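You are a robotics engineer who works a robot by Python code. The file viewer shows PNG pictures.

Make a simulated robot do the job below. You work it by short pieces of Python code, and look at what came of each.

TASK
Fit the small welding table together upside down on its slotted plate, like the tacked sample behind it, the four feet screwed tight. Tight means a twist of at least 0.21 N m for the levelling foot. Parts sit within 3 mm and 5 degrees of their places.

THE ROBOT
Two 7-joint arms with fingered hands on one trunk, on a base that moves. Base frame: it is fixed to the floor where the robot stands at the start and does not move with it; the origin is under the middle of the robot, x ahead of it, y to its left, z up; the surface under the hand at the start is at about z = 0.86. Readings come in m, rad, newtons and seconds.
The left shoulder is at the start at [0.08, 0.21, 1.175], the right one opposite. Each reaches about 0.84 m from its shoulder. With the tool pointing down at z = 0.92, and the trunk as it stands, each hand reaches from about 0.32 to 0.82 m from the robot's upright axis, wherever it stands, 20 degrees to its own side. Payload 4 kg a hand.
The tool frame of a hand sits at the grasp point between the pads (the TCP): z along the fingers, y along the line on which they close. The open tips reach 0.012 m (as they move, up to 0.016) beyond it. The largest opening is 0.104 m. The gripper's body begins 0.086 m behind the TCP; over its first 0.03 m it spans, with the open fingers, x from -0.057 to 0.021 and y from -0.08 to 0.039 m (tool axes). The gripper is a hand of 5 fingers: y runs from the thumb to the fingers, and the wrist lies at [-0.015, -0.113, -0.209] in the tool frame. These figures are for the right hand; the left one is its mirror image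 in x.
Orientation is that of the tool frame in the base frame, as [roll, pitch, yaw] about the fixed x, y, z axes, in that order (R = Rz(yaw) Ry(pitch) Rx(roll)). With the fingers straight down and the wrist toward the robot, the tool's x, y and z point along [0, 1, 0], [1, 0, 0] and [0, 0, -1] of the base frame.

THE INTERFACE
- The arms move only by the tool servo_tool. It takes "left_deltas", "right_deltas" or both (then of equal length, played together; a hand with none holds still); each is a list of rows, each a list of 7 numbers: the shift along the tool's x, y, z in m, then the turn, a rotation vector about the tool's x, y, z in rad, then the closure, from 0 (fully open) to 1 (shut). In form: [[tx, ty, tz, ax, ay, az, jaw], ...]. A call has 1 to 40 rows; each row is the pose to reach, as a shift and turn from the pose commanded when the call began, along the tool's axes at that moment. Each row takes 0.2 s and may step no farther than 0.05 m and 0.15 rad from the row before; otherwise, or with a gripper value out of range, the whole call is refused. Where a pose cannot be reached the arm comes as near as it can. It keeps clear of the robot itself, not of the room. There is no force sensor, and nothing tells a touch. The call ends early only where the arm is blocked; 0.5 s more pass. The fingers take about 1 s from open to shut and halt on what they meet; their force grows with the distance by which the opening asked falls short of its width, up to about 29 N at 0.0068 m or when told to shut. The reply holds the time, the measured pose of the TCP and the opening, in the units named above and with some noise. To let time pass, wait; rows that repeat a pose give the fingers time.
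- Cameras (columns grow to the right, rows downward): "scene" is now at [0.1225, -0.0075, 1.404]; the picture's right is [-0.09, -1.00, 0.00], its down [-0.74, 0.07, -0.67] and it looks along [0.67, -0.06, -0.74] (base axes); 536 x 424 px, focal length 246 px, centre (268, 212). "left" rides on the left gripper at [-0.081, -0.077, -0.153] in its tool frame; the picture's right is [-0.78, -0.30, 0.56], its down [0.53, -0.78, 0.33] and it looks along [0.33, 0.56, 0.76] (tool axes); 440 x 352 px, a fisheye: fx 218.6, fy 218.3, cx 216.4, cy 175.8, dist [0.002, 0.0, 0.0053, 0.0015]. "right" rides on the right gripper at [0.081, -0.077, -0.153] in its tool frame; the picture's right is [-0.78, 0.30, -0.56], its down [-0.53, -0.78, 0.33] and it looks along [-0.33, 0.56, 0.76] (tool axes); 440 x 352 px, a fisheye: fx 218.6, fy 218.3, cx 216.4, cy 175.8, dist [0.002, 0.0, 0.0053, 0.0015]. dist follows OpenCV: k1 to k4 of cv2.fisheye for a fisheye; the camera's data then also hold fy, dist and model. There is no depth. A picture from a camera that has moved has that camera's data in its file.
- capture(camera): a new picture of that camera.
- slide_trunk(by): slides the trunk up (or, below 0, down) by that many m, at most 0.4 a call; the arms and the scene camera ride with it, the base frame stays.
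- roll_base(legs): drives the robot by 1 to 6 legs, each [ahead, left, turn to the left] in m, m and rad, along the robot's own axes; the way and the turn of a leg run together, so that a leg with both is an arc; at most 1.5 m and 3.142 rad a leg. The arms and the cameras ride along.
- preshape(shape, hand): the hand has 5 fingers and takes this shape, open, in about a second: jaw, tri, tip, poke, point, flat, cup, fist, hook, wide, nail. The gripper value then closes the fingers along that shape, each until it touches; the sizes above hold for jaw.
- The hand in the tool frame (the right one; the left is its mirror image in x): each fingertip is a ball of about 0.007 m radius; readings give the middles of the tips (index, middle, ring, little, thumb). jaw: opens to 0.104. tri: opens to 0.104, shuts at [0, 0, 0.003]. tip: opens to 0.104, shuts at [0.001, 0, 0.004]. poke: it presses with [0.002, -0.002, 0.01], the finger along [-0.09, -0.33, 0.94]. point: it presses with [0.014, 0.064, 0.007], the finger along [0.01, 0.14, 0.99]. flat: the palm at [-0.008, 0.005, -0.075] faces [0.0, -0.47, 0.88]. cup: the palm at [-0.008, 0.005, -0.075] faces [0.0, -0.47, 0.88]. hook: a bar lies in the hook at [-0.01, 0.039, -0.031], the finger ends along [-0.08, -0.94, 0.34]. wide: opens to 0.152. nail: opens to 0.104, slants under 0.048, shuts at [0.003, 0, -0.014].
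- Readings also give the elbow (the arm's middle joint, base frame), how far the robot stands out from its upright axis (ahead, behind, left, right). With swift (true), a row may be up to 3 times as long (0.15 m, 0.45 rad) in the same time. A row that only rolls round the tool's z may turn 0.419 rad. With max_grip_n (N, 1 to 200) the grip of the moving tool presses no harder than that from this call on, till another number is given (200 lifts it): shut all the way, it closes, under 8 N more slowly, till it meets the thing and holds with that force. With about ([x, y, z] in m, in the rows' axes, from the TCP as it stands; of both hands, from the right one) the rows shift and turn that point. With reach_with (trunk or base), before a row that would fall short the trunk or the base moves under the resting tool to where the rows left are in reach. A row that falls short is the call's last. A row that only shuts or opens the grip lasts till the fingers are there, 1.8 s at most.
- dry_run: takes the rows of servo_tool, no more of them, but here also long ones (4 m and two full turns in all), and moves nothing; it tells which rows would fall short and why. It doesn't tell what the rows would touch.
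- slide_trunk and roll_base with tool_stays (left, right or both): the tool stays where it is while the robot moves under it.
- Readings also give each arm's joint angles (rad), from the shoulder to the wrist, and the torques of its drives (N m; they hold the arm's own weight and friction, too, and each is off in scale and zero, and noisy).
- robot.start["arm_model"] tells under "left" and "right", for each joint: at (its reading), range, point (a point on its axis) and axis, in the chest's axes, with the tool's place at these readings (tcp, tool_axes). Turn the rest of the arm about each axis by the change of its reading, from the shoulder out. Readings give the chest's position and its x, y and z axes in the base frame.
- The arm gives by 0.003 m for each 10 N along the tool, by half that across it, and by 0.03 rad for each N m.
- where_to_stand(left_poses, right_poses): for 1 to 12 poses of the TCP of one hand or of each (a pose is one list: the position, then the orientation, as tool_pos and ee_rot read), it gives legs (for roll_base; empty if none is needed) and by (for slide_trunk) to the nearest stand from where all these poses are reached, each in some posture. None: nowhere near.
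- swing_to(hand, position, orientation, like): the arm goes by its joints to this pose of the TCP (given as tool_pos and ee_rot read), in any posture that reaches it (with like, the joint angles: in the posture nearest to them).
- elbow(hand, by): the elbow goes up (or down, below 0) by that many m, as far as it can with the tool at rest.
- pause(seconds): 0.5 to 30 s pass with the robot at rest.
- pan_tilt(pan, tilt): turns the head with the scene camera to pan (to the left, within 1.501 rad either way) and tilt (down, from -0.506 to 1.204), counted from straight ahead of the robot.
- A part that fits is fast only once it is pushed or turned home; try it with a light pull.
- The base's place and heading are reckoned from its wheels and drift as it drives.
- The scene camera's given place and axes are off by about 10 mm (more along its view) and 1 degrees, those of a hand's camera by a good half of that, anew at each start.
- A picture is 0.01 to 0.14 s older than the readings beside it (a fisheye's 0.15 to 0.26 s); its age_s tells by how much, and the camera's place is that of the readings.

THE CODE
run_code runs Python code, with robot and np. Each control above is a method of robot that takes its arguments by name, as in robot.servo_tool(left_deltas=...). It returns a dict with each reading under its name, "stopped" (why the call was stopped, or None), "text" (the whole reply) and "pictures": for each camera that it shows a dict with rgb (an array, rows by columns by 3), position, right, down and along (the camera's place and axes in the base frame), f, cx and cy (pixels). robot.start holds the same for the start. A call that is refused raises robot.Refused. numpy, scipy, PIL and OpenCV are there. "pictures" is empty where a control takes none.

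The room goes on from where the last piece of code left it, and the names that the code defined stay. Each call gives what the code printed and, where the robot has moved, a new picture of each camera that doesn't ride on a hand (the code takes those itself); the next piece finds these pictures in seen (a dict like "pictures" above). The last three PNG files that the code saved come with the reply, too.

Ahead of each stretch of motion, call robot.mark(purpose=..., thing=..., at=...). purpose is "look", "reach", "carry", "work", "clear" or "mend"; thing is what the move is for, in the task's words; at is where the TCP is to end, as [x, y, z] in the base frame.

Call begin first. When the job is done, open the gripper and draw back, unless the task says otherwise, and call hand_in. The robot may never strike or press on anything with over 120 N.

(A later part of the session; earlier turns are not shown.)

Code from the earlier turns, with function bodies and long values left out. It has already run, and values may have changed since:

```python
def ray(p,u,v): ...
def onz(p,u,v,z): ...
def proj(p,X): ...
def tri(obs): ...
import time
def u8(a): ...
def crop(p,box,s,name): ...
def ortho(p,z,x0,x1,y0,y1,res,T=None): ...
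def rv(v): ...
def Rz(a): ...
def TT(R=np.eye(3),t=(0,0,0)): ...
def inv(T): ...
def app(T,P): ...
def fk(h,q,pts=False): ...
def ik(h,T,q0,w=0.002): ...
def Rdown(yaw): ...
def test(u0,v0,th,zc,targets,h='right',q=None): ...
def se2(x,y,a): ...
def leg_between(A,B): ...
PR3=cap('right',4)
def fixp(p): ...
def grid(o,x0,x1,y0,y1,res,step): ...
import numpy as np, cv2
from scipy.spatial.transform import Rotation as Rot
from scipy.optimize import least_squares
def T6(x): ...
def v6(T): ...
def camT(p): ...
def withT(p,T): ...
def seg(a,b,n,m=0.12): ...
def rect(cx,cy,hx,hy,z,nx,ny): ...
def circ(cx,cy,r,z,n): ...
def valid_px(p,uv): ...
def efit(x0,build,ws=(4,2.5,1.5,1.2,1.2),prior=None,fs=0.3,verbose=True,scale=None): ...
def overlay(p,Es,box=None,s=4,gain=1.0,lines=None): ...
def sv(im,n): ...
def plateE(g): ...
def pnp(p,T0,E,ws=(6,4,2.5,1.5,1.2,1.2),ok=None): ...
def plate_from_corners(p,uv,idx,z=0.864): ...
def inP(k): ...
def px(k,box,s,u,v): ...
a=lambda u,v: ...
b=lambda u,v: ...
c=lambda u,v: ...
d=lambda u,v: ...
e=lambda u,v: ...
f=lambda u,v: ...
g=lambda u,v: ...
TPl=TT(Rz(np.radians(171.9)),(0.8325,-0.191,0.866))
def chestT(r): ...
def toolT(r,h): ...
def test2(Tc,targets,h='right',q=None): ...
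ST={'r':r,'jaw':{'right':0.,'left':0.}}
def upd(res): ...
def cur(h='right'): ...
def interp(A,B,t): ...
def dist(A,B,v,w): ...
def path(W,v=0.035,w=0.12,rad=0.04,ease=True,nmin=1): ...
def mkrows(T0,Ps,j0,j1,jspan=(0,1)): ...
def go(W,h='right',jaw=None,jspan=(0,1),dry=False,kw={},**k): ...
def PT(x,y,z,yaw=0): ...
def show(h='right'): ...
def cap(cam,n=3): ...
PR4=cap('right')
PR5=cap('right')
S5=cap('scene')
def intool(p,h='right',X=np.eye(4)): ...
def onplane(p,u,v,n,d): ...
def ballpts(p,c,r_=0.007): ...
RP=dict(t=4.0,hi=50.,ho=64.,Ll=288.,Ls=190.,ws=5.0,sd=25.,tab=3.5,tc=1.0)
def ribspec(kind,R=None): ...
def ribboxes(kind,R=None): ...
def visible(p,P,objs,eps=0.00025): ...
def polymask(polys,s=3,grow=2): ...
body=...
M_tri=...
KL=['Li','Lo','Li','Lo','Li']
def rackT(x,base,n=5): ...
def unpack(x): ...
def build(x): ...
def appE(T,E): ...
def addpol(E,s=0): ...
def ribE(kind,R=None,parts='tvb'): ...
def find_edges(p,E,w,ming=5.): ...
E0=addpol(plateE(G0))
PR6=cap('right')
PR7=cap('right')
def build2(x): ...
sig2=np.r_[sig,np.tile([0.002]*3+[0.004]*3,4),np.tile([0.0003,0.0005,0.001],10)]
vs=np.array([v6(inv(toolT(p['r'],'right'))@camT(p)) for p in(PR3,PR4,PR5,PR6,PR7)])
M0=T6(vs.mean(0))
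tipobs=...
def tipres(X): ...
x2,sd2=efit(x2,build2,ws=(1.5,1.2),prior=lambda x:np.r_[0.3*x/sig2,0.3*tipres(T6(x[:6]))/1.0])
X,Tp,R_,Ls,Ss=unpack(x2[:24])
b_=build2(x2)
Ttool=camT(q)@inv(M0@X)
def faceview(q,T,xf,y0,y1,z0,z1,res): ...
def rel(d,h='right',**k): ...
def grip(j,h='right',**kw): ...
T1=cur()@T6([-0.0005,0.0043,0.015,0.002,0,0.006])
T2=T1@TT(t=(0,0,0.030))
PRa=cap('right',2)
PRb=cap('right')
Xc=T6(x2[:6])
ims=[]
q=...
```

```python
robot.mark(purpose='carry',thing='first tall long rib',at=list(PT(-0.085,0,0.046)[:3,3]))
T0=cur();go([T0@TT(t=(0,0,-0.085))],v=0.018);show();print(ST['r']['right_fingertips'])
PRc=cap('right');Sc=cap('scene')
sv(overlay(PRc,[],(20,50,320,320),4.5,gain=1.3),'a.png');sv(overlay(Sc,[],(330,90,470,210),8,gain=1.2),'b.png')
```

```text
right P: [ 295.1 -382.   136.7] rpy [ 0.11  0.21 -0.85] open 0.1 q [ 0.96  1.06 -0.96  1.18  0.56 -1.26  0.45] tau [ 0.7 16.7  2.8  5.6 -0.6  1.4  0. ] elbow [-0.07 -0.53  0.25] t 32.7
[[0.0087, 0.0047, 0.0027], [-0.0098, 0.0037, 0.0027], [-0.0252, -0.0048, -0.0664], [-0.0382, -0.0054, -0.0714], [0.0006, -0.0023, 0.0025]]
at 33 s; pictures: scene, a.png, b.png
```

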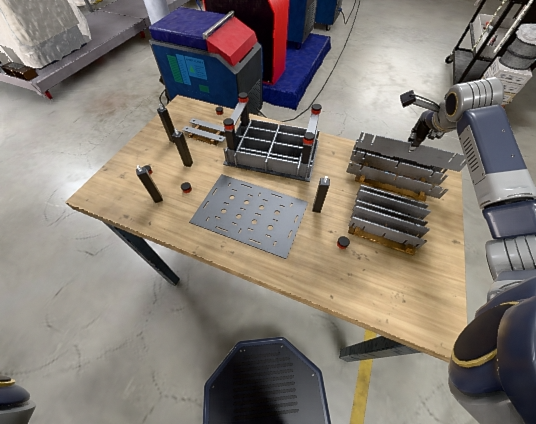

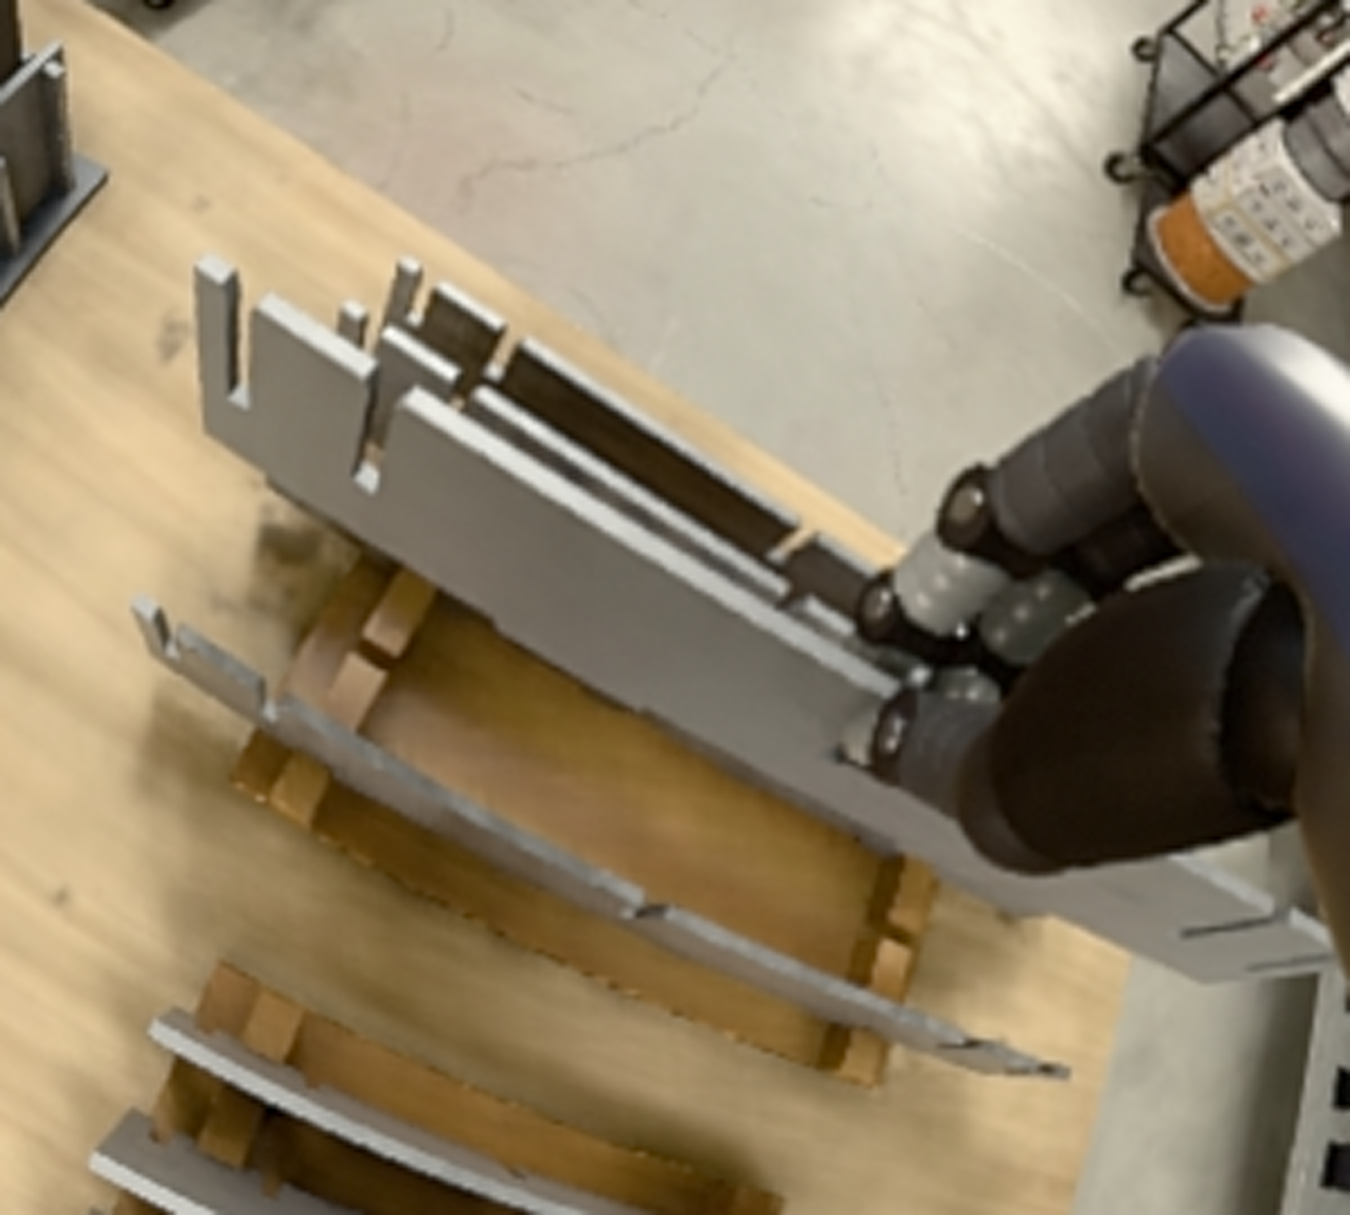

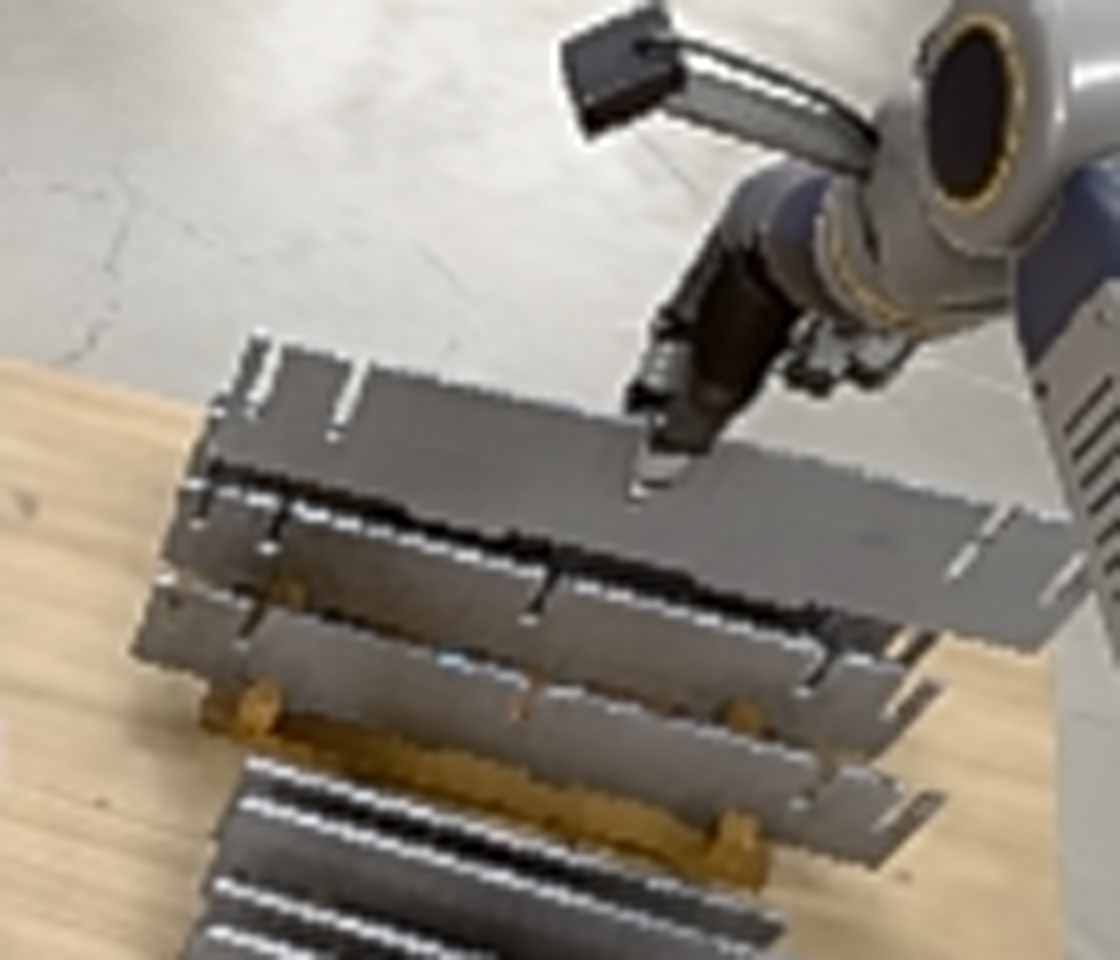

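```python
lib5 = r'''
def ribE2(kind,R=None):
    """edges of a rib that is seen from its -x side; top-face edges carry a polarity"""
    R,H,L,sl,tabs=ribspec(kind,R);t=R['t']/2;w=R['ws']/2;c=R['ch'];o=[];lg=kind[0]=='L'
    def add(E,s=0):o.append(addpol(E,s))
    ed=[-L/2]+[y+s*(w+c) for y in sl for s in(-1,1)]+[L/2]
    for x in(-t,t):
        if lg:
            for i,n in zip(range(0,12,2),(1,7,30,30,7,1)):add(seg((x,ed[i],H),(x,ed[i+1],H),n,0.7/(n+1)),-np.sign(x))
        else:add(seg((x,-L/2,H),(x,L/2,H),60,0.02),-np.sign(x))
        for y in(ed[0],ed[-1]):add(seg((x,y,0),(x,y,H),14,0.06))
        for y in sl:
            for s in(-1,1):add(seg((x,y+s*w,R['sd']),(x,y+s*w,H-0.004),8) if lg else seg((x,y+s*w,0.004),(x,y+s*w,R['sd']),5))
    for y in (ed if lg else (ed[0],ed[-1])):add(seg((-t,y,H),(t,y,H),2,0.35))
    if lg:
        for y in sl:add(seg((-t,y-w,R['sd']),(-t,y+w,R['sd']),2,0.35),1)
    ys=np.linspace(-0.141,0.141,100) if lg else np.linspace(-0.093,0.093,70)
    ref=ribspec(kind)
    for y in ys:
        if not lg and min(abs(y-s) for s in ref[3])<0.005: continue
        dd=min(abs(y-c_)-l/2 for c_,l in ref[4])
        if abs(dd)<0.0025: continue
        add(np.array([[-t,y,-R['tab'] if dd<0 else 0,0,1,0]]))
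    return np.vstack(o)
'''
exec(lib5)
RP.update(ch=1.0)
M_hold=polymask([body+[(925,800),(900,700),(800,720),(745,735),(700,728),(685,700),(650,682),(620,660),(615,630),(650,610),(630,580),(640,545),(685,490),(700,455),(760,420)]])
PRc['mask']=M_hold
RIBinTOOL=inv(TT(Rdown(0),(0,0,0.048)))
qt=withT(PRc,M0@Xc)
E=ribE2('Lo');vis=visible(qt,appE(RIBinTOOL,E),[(RIBinTOOL,ribboxes('Lo'))])
xx,sd=efit(np.zeros(6),lambda x:[(qt,appE(RIBinTOOL@T6(x),E),vis)],ws=(5,4,3,2,1.5,1.2),prior=lambda x:x*np.r_[[30]*3,[3]*3]);print(xx*1000,sd*1000)
ks=['ho','Ll','t','sd','tab','ws','ch'];Tr=RIBinTOOL@T6(xx)
def bb(x):
    R=dict(RP);R.update({k:RP[k]+1000*x[6+i] for i,k in enumerate(ks)});return [(qt,appE(Tr@T6(x[:6]),ribE2('Lo',R)),vis)]
xx,sd=efit(np.zeros(6+len(ks)),bb,ws=(2,1.5,1.2,1.2),prior=lambda x:x*30);print(xx*1000,sd*1000,{k:round(RP[k]+1000*xx[6+i],2) for i,k in enumerate(ks)})
Tr=Tr@T6(xx[:6]);print(1000*v6(inv(RIBinTOOL)@Tr))
sv(overlay(qt,[bb(np.r_[np.zeros(6),xx[6:]])[0][1][vis]],(50,95,325,280),5,gain=1.3),'a.png')
sv(np.vstack([faceview(qt,Tr,-0.002,a,b,-0.012,0.068,0.00012) for a,b in((-0.01,0.155),(-0.155,0.01))]),'b.png')
```

```text
fit: ['278/494 0.18']
[  2.5074  -2.5463  -1.0037 -23.8948   3.9672   4.664 ] [0.065  0.0691 0.161  1.6404 1.1172 0.7494]
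fit: ['279/494 0.15']
[-0.1021  0.081   0.3756 -3.1059  6.8656 -1.6579 -0.8694  0.7182 -0.012  -0.6991  0.6993 -0.4475  0.2309] [0.1536 0.0668 0.403  1.6124 3.822  0.7492 0.4882 0.2697 0.0623 0.4241 0.2694 0.104  0.1135] {'ho': np.float64(56.13), 'Ll': np.float64(291.72), 't': np.float64(3.99), 'sd': np.float64(21.8), 'tab': np.float64(4.2), 'ws': np.float64(5.05), 'ch': np.float64(1.23)}
[  2.4063  -2.4568  -0.6298 -27.0199  10.8055   2.9303]
at 33 s; pictures: a.png, b.png
```

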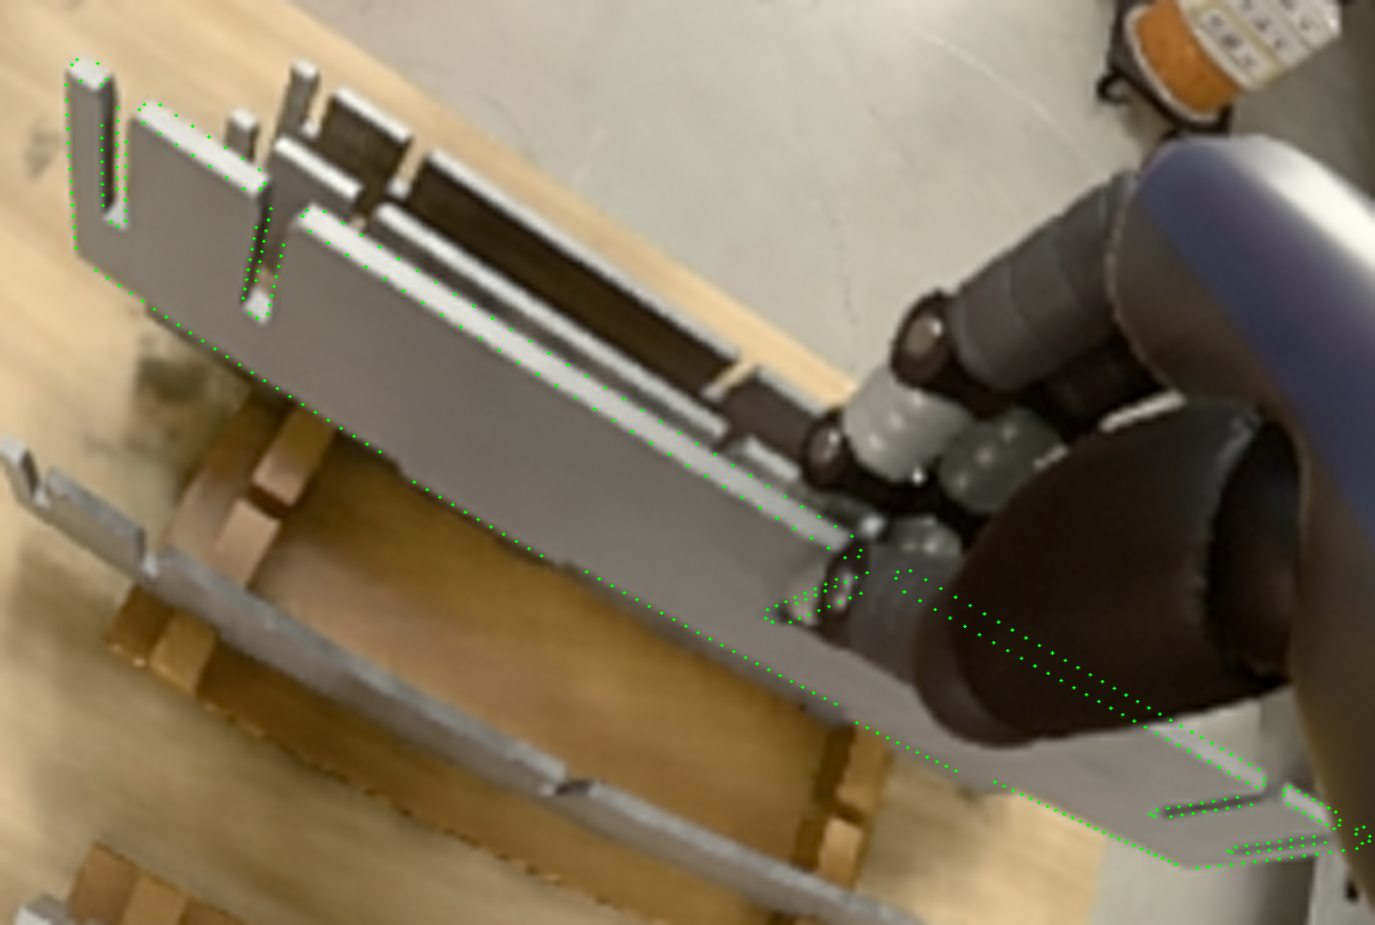

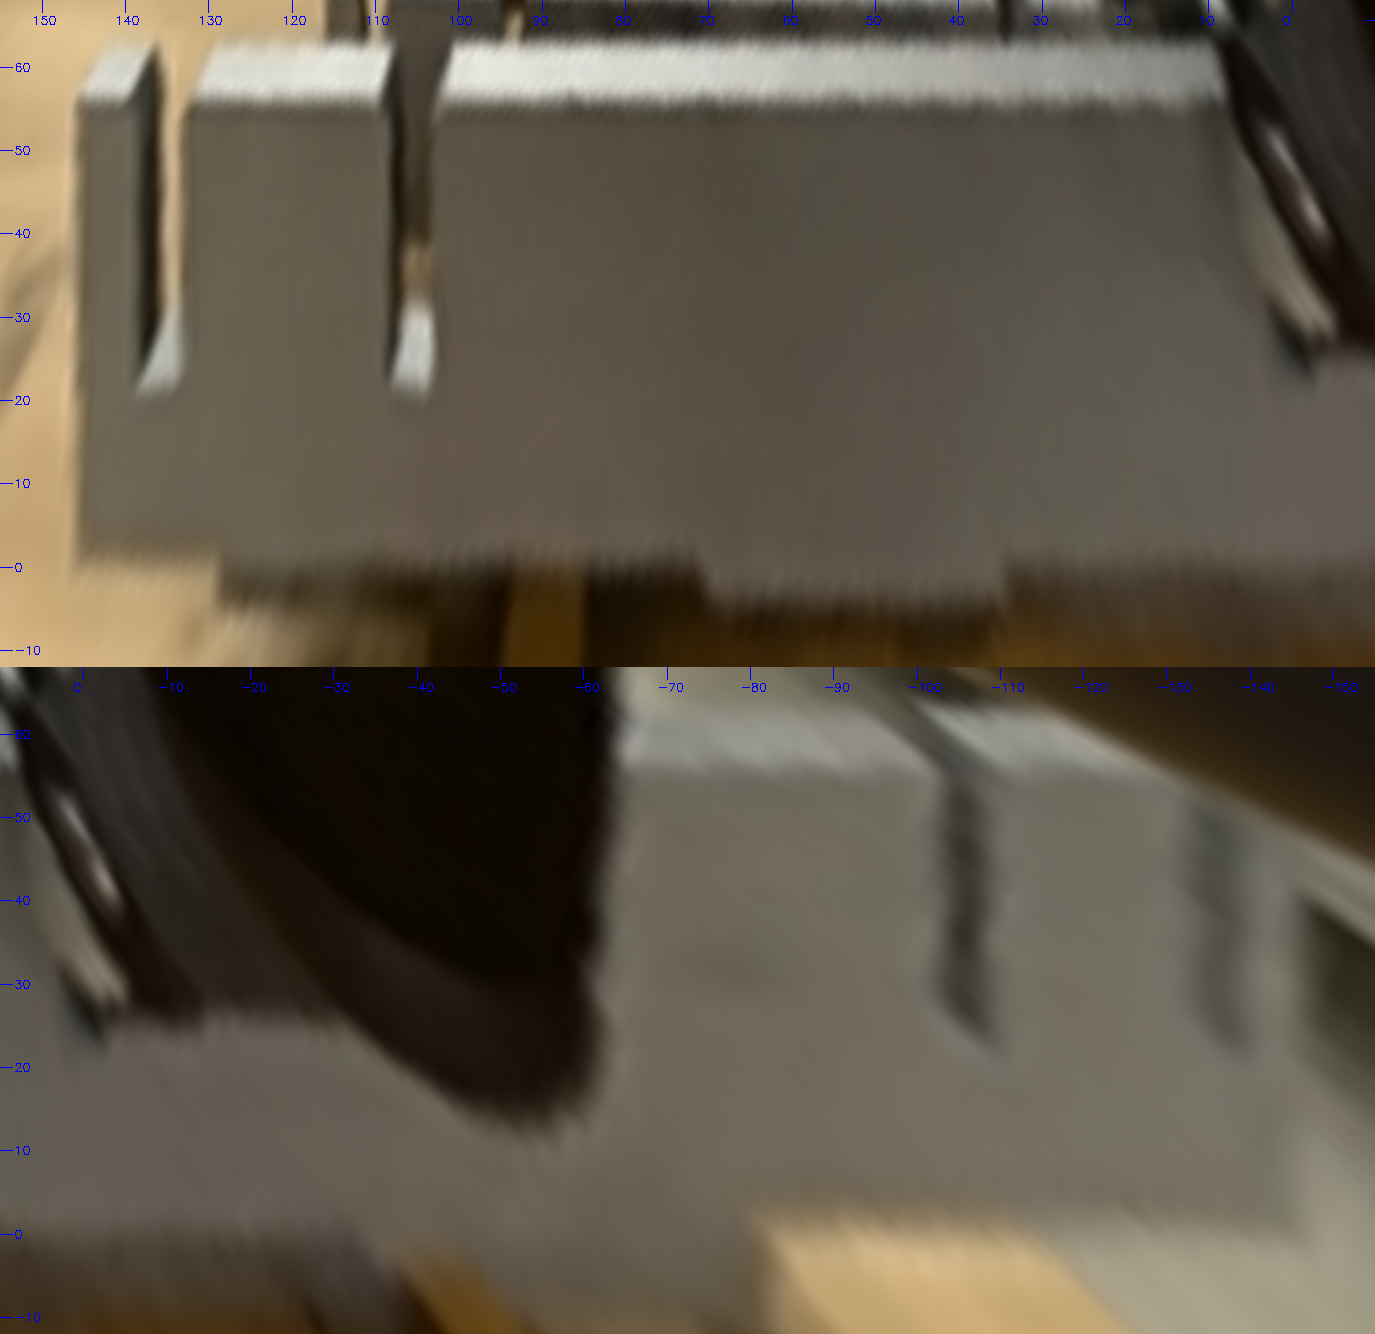

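```python
RP.update(ho=56.,hi=44.,Ll=291.7,t=4.0,sd=22.,tab=4.0,ws=5.1,ch=1.2,tc=1.6)
Tp=unpack(x2[:24])[1];print(1000*v6(inv(TPl)@Tp))
Tp=TPl@TT(Rz(-0.012),(0.006,-0.002,0.0))
tgt=Tp@TT(t=(-0.085,0,0.022))@inv(Tr)
W=[PT(0.02,-0.378,0.137),tgt@TT(t=(0,0,-0.012)),tgt]
print(go(W,rad=[0.08,0.03],dry=True))
go(W,rad=[0.08,0.03],v=0.035);show();upd(robot.pause(seconds=0.5))
PRd=cap('right');Sd=cap('scene');PRd['mask']=M_hold
sv(overlay(PRd,[],(20,30,330,300),4.5,gain=1.2),'a.png')
```

```text
[  8.167   -2.0027  -2.5075   0.       0.     -12.0422]
every row is in reach
right fingertips at the last pose, as now bent (base frame): [[0.909, -0.211, 0.932], [0.912, -0.192, 0.932], [0.924, -0.177, 1.0], [0.927, -0.165, 1.005], [0.917, -0.204, 0.933]]
off target (tool axes) [ 0.0017 -0.0017  0.0028 -0.0037 -0.001  -0.004 ]
right P: [-83.5   2.1  67.9] rpy [ 1.49 -0.84 -0.64] open 0.1 q [-0.16  0.72 -1.05  1.51 -0.06 -1.9   1.58] tau [ 0.1 12.9  1.7  5.9 -1.6  0.1  0.1] elbow [-0.13 -0.3   0.18] t 38.1
at 39 s; pictures: scene, a.png
```

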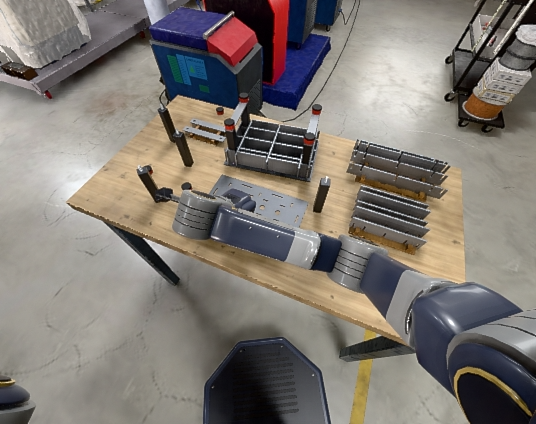

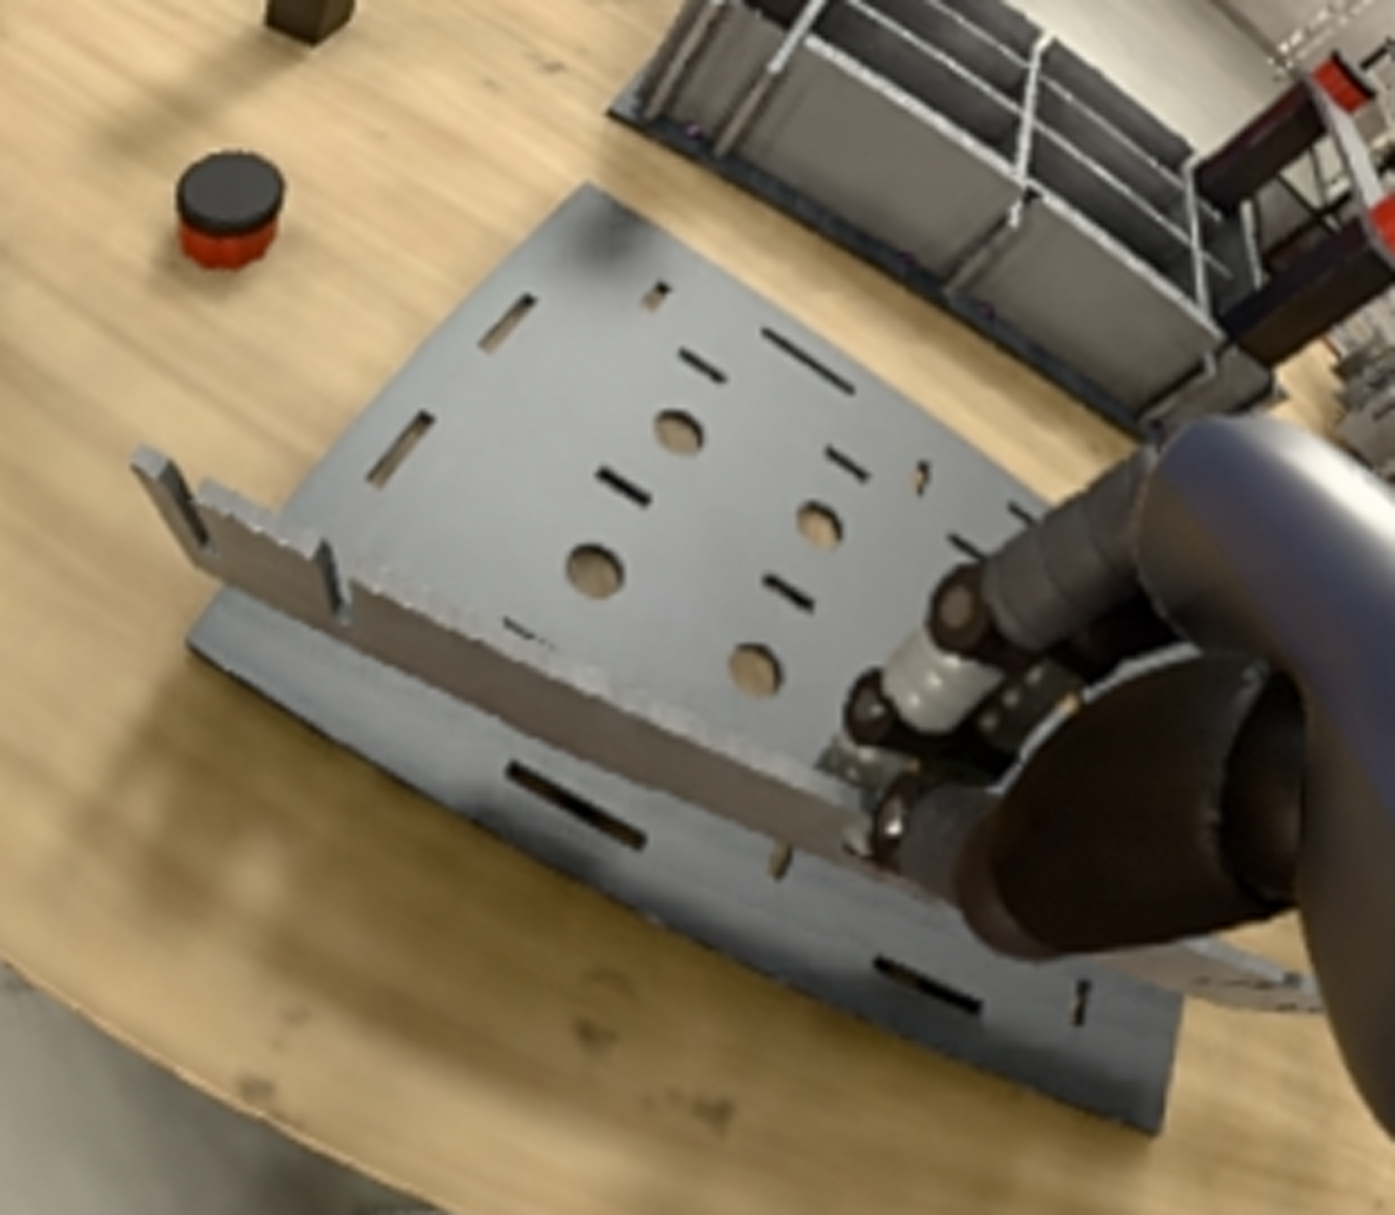

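```python
qt=withT(PRd,M0@Xc);print(ST['r']['right_fingertips'])
H=0.056
def p3(u,v): return np.array([20+(u+0.5)/4.5-0.5,30+(v+0.5)/4.5-0.5])
P3=np.array([(-.002,.1458,H),(-.002,.1458,0),(-.002,.136,.022),(-.002,.1058,.022),(-.002,0.102,H),(-.002,0,.022),(-.002,-.1058,.022),(-.002,-.1458,0)])
U=np.array([p3(133,462),p3(200,571),p3(208,552),p3(342,622),p3(347,596),p3(850,850),p3(1197,983),p3(1240,1003)])
r_=least_squares(lambda x:(proj(qt,app(Tr@T6(x),P3))-U).ravel(),np.zeros(6),loss='soft_l1');print(r_.x*1000,r_.fun)
Tr1=Tr@T6(r_.x)
E=ribE2('Lo');vis=visible(qt,appE(Tr1,E),[(Tr1,ribboxes('Lo'))])
xx,sd=efit(np.zeros(6),lambda x:[(qt,appE(Tr1@T6(x),E),vis)],ws=(2,1.5,1.2,1.2),prior=lambda x:x*np.r_[[30]*3,[3]*3]);Tr1=Tr1@T6(xx);print('rib in hand',1000*v6(inv(RIBinTOOL)@Tr1),sd*1000)
Tpt=inv(camT(PRd)@inv(M0))@Tp
visP=visible(qt,appE(Tpt,E0),[(Tr1,ribboxes('Lo'))])
Tpt=pnp(qt,Tpt,E0,ws=(8,6,4,2.5,1.5),ok=visP)
visP=visible(qt,appE(Tpt,E0),[(Tr1,ribboxes('Lo'))],eps=-0.001)
Tpt=pnp(qt,Tpt,E0,ws=(1.5,1.2),ok=visP)
print('plate',1000*v6(inv(TPl)@camT(PRd)@inv(M0)@Tpt),'rib on plate',1000*v6(inv(Tpt)@Tr1))
sv(overlay(qt,[appE(Tr1,E)[vis],appE(Tpt,E0)[visP]],(40,60,320,290),5,gain=1.2),'a.png')
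```

```text
[[0.0111, -0.0001, 0.0017], [-0.0085, 0.0029, 0.0038], [-0.0252, -0.0048, -0.0664], [-0.0382, -0.0054, -0.0714], [0.0014, -0.0027, 0.0012]]
[   6.4434   -2.0086    3.4053  -27.7417 -243.7523  101.0734] [-2.4767  1.5961 -1.2462 -1.5341  0.7814  0.6422  1.1726  0.4345  1.0719 -1.7649 -1.7729 -0.7337  0.9066 -0.0725 -0.2682  1.0078]
fit: ['205/494 0.20']
rib in hand [   9.0926   -3.4348   -0.7421  -57.0206 -193.4583  103.162 ] [0.0666 0.1576 0.4393 3.0303 1.1274 0.5016]
fit: ['383/652 0.34']
fit: ['369/652 0.30']
plate [ 1.7523 -9.0179 -4.9424  3.0714  0.0328 -9.9566] rib on plate [ -75.886     7.7795   24.5337  -35.7182 -208.0349   93.3191]
at 39 s; pictures: a.png
```

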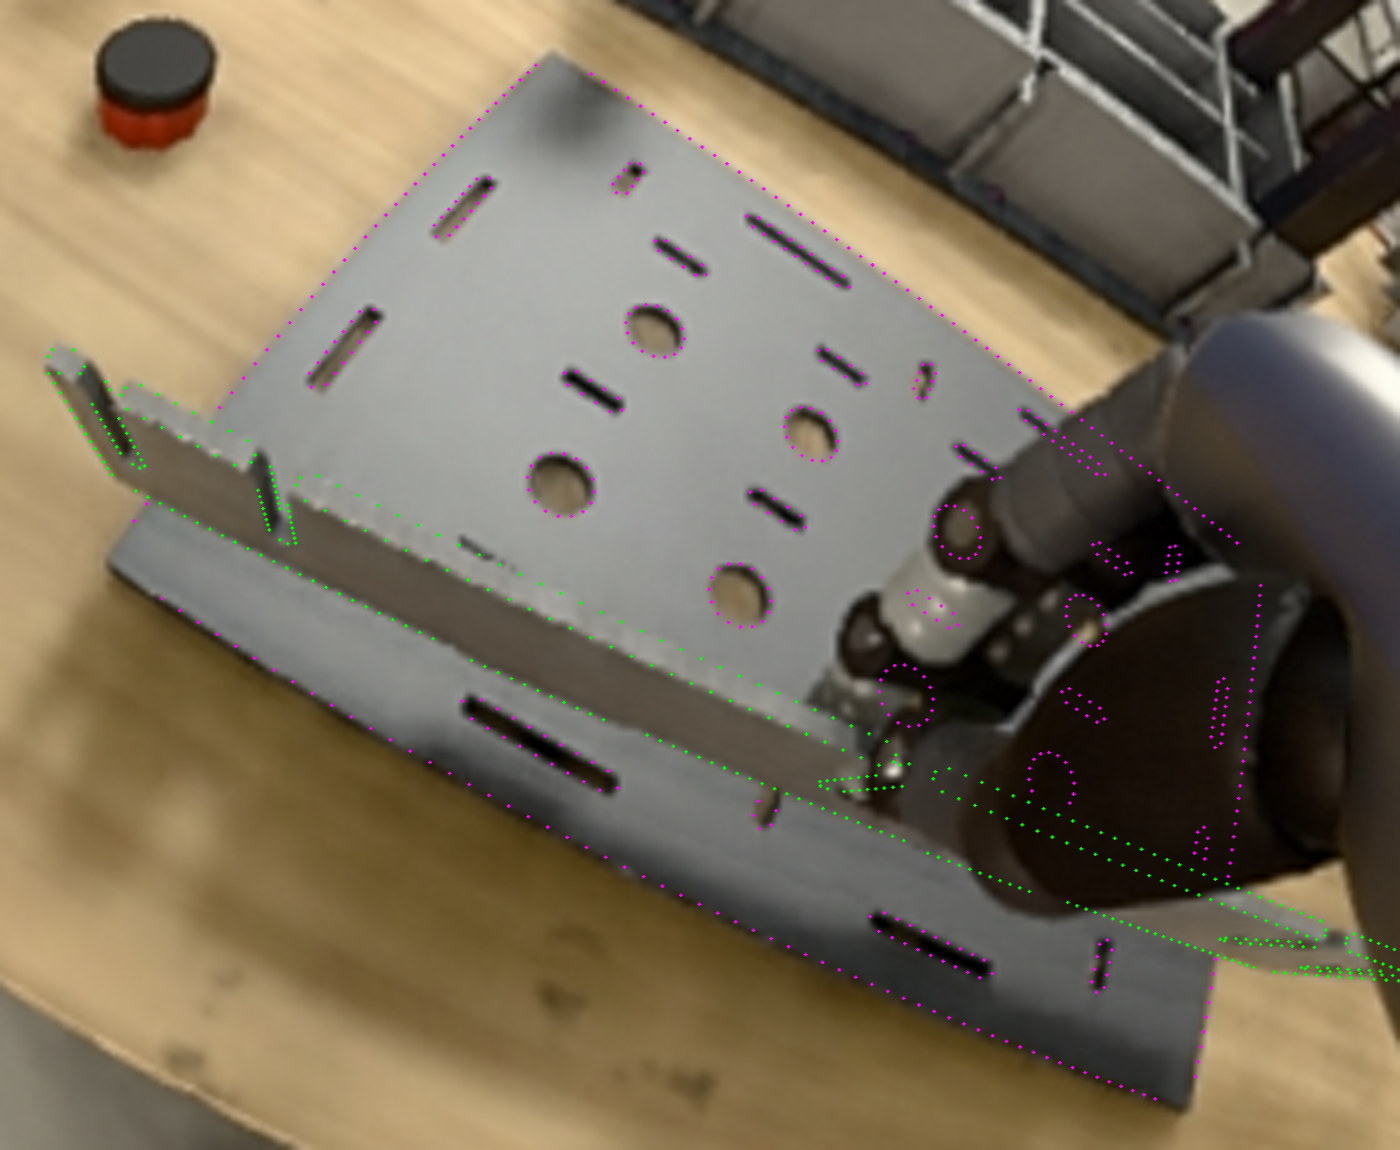

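```python
upd(robot.pause(seconds=1.0));print(ST['r']['right_fingertips'])
PRe=cap('right');PRe['mask']=M_hold
qt=withT(PRe,M0@Xc)
xx,sd=efit(np.zeros(6),lambda x:[(qt,appE(Tr1@T6(x),E),vis)],ws=(2,1.5,1.2,1.2),prior=lambda x:x*np.r_[[30]*3,[3]*3]);print(xx*1000)
box=(290,130,460,260)
d=np.abs(Sd['rgb']-S5['rgb']).max(2)
sv(np.hstack([overlay(S5,[],box,4),overlay(Sd,[],box,4)]),'a.png')
sv(np.hstack([overlay(p,[],(180,160,260,250),6,gain=1.7) for p in(PRb,PRc,PRe)]),'b.png')
```

```text
[[0.0102, 0.0015, 0.0024], [-0.0082, 0.0041, 0.0028], [-0.0252, -0.0048, -0.0664], [-0.0382, -0.0054, -0.0714], [0.0014, -0.0027, 0.0012]]
fit: ['202/494 0.20']
[-0.3321 -0.3547  0.1215 -6.044   7.1594 14.9211]
at 40 s; pictures: scene, a.png, b.png
```

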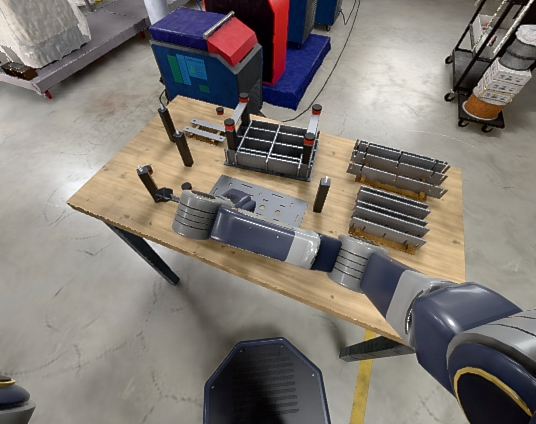

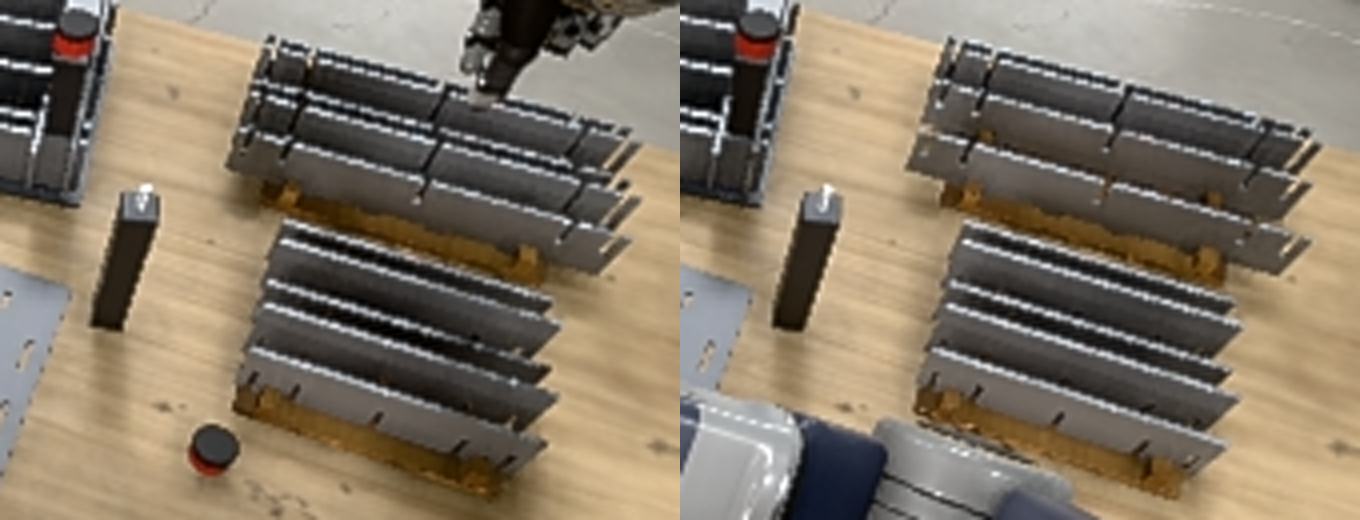

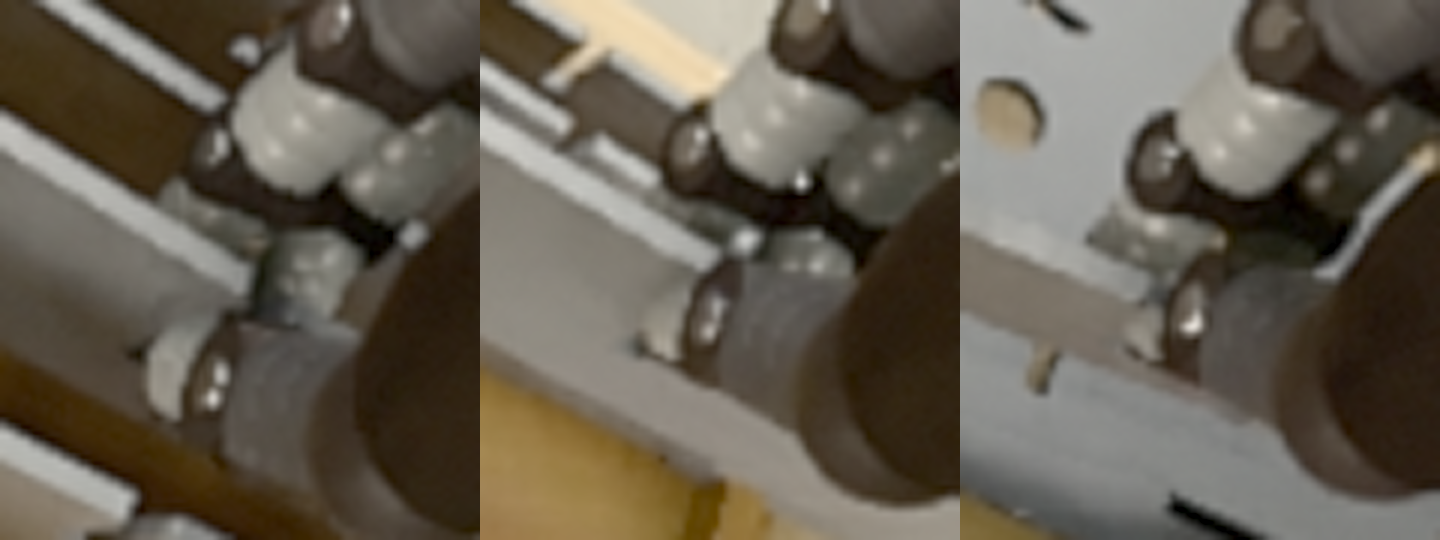

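```python
lib6 = r'''
def camtool(p): return camT(p)@inv(M0)
def eul(T): return np.r_[T[:3,3]*1000,Rot.from_matrix(T[:3,:3]).as_euler('yxz')[[1,0,2]]*1000].round(1)
def measure(kind,Tr,placed=(),box=(40,60,320,290),s=4,name='a.png',wide=True,p=None):
    global Tp
    p=p or cap('right');p['mask']=M_hold;qt=withT(p,M0@Xc);E=ribE2(kind);B=ribboxes(kind)
    Tpt=inv(camtool(p))@Tp
    def objs(): return [(Tpt@T,ribboxes(k)) for k,T in placed]
    PB=np.array([[-.1,-.15,-.004,.1,.15,0]])
    for ws in([(5,4,3,2),(2,1.5,1.2,1.2)] if wide else [(2,1.5,1.2,1.2)]):
        vis=visible(qt,appE(Tr,E),[(Tr,B)]+objs())&visible(qt,appE(Tr,E),[(Tpt,PB)],eps=0.0008)
        xx,sd=efit(np.zeros(6),lambda x:[(qt,appE(Tr@T6(x),E),vis)],ws=ws,prior=lambda x:x*np.r_[[30]*3,[3]*3],verbose=ws[0]==2);Tr=Tr@T6(xx)
    for ws in[(4,2.5,1.5),(1.5,1.2)]:
        visP=visible(qt,appE(Tpt,E0),[(Tr,B)]+objs(),eps=-0.0012)
        xx,_=efit(np.zeros(6),lambda x:[(qt,appE(Tpt@T6(x),E0),visP)],ws=ws,prior=lambda x:x*np.r_[[30]*3,[30]*3],verbose=ws[0]==1.5);Tpt=Tpt@T6(xx)
    Tp=camtool(p)@Tpt
    print('in hand',eul(inv(RIBinTOOL)@Tr),'plate',eul(inv(TPl)@Tp),'\nrib on plate',eul(inv(Tpt)@Tr),'tips',(np.array(ST['r']['right_fingertips'])[[0,1,4]]*1000).round(1).tolist())
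    if name: sv(overlay(qt,[appE(Tr,E)[vis],appE(Tpt,E0)[visP&valid_px(qt,proj(qt,app(Tpt,E0[:,:3])))]],box,s,gain=1.2),name)
    LOG.append((p,Tr,Tpt,kind))
    return Tr,Tpt
LOG=[]
def rt(x,y,z,roll=0,tilt=0,yaw=0): return TT(Rot.from_euler('yxz',[tilt,roll,yaw]).as_matrix(),(x,y,z))
'''
exec(lib6)
Tp=camtool(PRd)@Tpt
Tr1,Tpt=measure('Lo',Tr1@T6(xx),p=PRe,name=None)
D=Tpt@rt(-0.085,0,0.009,0,-0.2,0)@inv(Tr1);print(v6(D))
go(cur()@D,v=0.01,w=0.05);show()
Tr2,Tpt=measure('Lo',Tr1,name=None)
grip(1.0,max_grip_n=10);upd(robot.pause(seconds=0.5));show()
Tr3,Tpt=measure('Lo',Tr2)
```

```text
fit: ['207/494 0.18']
fit: ['375/652 0.29']
in hand [   9.    -3.6   -1.2  -71.3 -182.   112.1] plate [  1.8  -9.1  -4.9   2.4   0.5 -11.3] 
rib on plate [ -76.     7.9   23.8  -49.6 -198.9  105.1] tips [[10.2, 1.5, 2.4], [-8.2, 4.1, 2.8], [1.4, -2.7, 1.2]]
[-0.0097 -0.0089  0.0143 -0.0007  0.0481  0.1057]
off target (tool axes) [-0.0006  0.0006 -0.0027 -0.001  -0.0003 -0.0083]
right P: [-92.5  -9.2  55.5] rpy [ 4.3  -0.61 -6.62] open 0.1 q [-0.16  0.66 -1.06  1.53 -0.1  -1.92  1.7 ] tau [ 0.3 11.2  1.1  6.4 -1.6  0.1  0.1] elbow [-0.14 -0.31  0.17] t 40.6
fit: ['206/494 0.19']
fit: ['372/652 0.29']
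in hand [   9.    -3.5   -1.2  -70.7 -181.   109.5] plate [  1.3 -10.6  -6.7   1.9  -0.7  -9.8] 
rib on plate [ -84.9    0.8   11.6    0.9 -198.1    4.7] tips [[10.2, 1.5, 2.4], [-8.2, 4.1, 2.8], [1.4, -2.7, 1.2]]
right P: [-92.6  -9.   55.4] rpy [ 4.18 -0.61 -6.51] open 0.1 q [-0.16  0.66 -1.06  1.52 -0.1  -1.92  1.7 ] tau [ 0.5 11.4  1.1  6.2 -1.6 -0.   0.1] elbow [-0.14 -0.3   0.17] t 41.8
fit: ['180/494 0.41']
fit: ['374/652 0.25']
in hand [  11.1    2.3   -4.2   55.3 -210.5  125.9] plate [  1.5 -10.4  -5.4   2.    0.7  -9. ] 
rib on plate [ -82.4    6.6    7.6  125.  -230.    23.8] tips [[8.5, 2.6, 2.4], [-8.2, 4.1, 2.8], [1.4, -2.7, 1.2]]
at 42 s; pictures: scene, a.png
```

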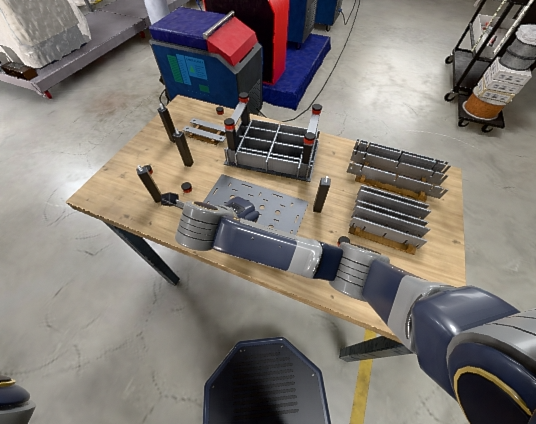

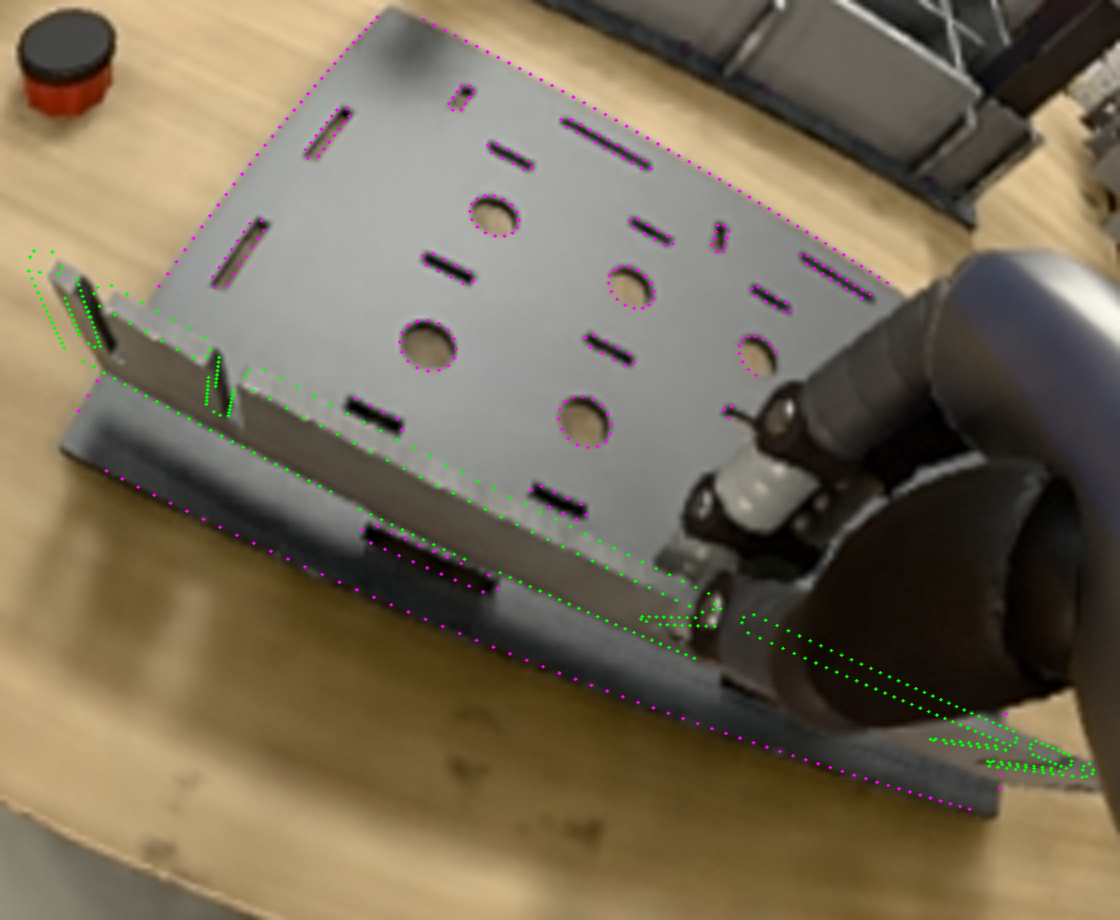

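```python
lib7 = r'''
def gn(q,T,E,ws,lam,T_prior=None):
    """fast Gauss-Newton pose fit of edge points E (object frame), object->camera-frame pose T"""
    Tpr=T if T_prior is None else T_prior
    for w in ws:
        Ew=appE(T,E);m,n,ok,g=find_edges(q,Ew,w);P=E[ok,:3];m=m[ok];n=n[ok];g=g[ok]
        if len(P)<10:return T,0,0,9
        for it in range(3):
            u0=proj(q,app(T,P));e=((u0-m)*n).sum(1)
            J=np.stack([((proj(q,app(T@T6(d*1e-5),P))-u0)*n).sum(1)/1e-5 for d in np.eye(6)],1)
            wt=np.minimum(1,g/25)/(1+(e/max(0.3,w/4))**2)
            x0=v6(inv(Tpr)@T)
            T=T@T6(-np.linalg.solve(J.T@(J*wt[:,None])+np.diag(lam**2),J.T@(wt*e)+lam**2*x0))
    e=((proj(q,app(T,P))-m)*n).sum(1)
    return T,(np.sqrt(np.minimum(g,40))*np.exp(-0.5*(e/0.4)**2)).sum(),len(e),1.48*np.median(np.abs(e))
def mfit(q,T0,E,occ,sg,n=14,lam=np.r_[[30.]*3,[3.]*3],eps=0.00025,own=None,seed=0):
    rng=np.random.default_rng(seed);best=None
    def vs(T): 
        v=visible(q,appE(T,E),occ,eps=eps)
        return v&visible(q,appE(T,E),[(T,own)]) if own is not None else v
    v=vs(T0)
    for i in range(n):
        T=T0@T6(rng.normal(size=6)*sg*(i>1))
        c=gn(q,T,E[v],(1.5,1.2) if i==0 else (4,3,2,1.5,1.2),lam,T0)
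        if best is None or c[1]>best[1]:best=c
    v=vs(best[0]);c=gn(q,best[0],E[v],(1.5,1.2,1.2),lam,T0)
    return c[0],v,'%d pts %.2f px score %.0f'%(c[2],c[3],c[1])
PB=np.array([[-.1,-.15,-.004,.1,.15,-0.0006]])
def measure(kind,Tr,placed=(),box=(40,60,320,290),s=4,name='a.png',n=24,p=None,mask=None):
    global Tp
    p=p or cap('right');p['mask']=M_hold if mask is None else mask;qt=withT(p,M0@Xc);E=ribE2(kind);B=ribboxes(kind)
    Tpt=inv(camtool(p))@Tp
    objs=lambda:[(Tpt@T,ribboxes(k)) for k,T in placed]
    Tpt,visP,s2=mfit(qt,Tpt,E0,[(Tr,B)]+objs(),np.r_[[0.002]*3,[0.004]*3],n=6,eps=-0.002,lam=np.r_[[30.]*3,[30.]*3])
    Tr,vis,s1=mfit(qt,Tr,E,[(Tpt,PB)]+objs(),np.r_[[0.0015]*3,0.02,0.04,0.015],n=n,own=B)
    Tpt,visP,s2=mfit(qt,Tpt,E0,[(Tr,B)]+objs(),np.zeros(6),n=1,eps=-0.0015,lam=np.r_[[30.]*3,[30.]*3])
    Tp=camtool(p)@Tpt
    print(s1,'|',s2,'| in hand',eul(inv(RIBinTOOL)@Tr),'plate',eul(inv(TPl)@Tp),'\n  RIB ON PLATE',eul(inv(Tpt)@Tr),'tips',(np.array(p['r']['right_fingertips'])[[0,1,4]]*1000).round(1).tolist())
    if name: sv(overlay(qt,[appE(Tr,E)[vis],appE(Tpt,E0)[visP&valid_px(qt,proj(qt,app(Tpt,E0[:,:3])))]],box,s,gain=1.2),name)
    LOG.append((p,Tr,Tpt,kind))
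    return Tr,Tpt
'''
exec(lib7)
t=time.time();pp=LOG[-2][0];pq=LOG[-1][0]
Tr2,Tpt=measure('Lo',Tr1,p=pp,name=None)
Tr3,Tpt=measure('Lo',Tr2,p=pq,s=5);print(time.time()-t)
```

```text
208 pts 0.21 px score 924 | 367 pts 0.26 px score 1639 | in hand [   9.    -3.6   -1.1  -71.7 -181.   109.3] plate [  1.8 -10.7  -7.3   2.8  -3.4  -8. ] 
  RIB ON PLATE [ -85.4    1.1   12.6   -1.1 -195.3    2.7] tips [[10.2, 1.5, 2.4], [-8.2, 4.1, 2.8], [1.4, -2.7, 1.2]]
190 pts 0.26 px score 707 | 354 pts 0.22 px score 1611 | in hand [   7.8    0.3    3.   -62.4 -208.1   72.8] plate [  2.1 -10.5  -6.3   3.   -3.4  -8.2] 
  RIB ON PLATE [ -86.6    4.6   15.8    7.1 -219.5  -32.3] tips [[8.5, 2.6, 2.4], [-8.2, 4.1, 2.8], [1.4, -2.7, 1.2]]
4.105735540390015
at 42 s; pictures: a.png
```

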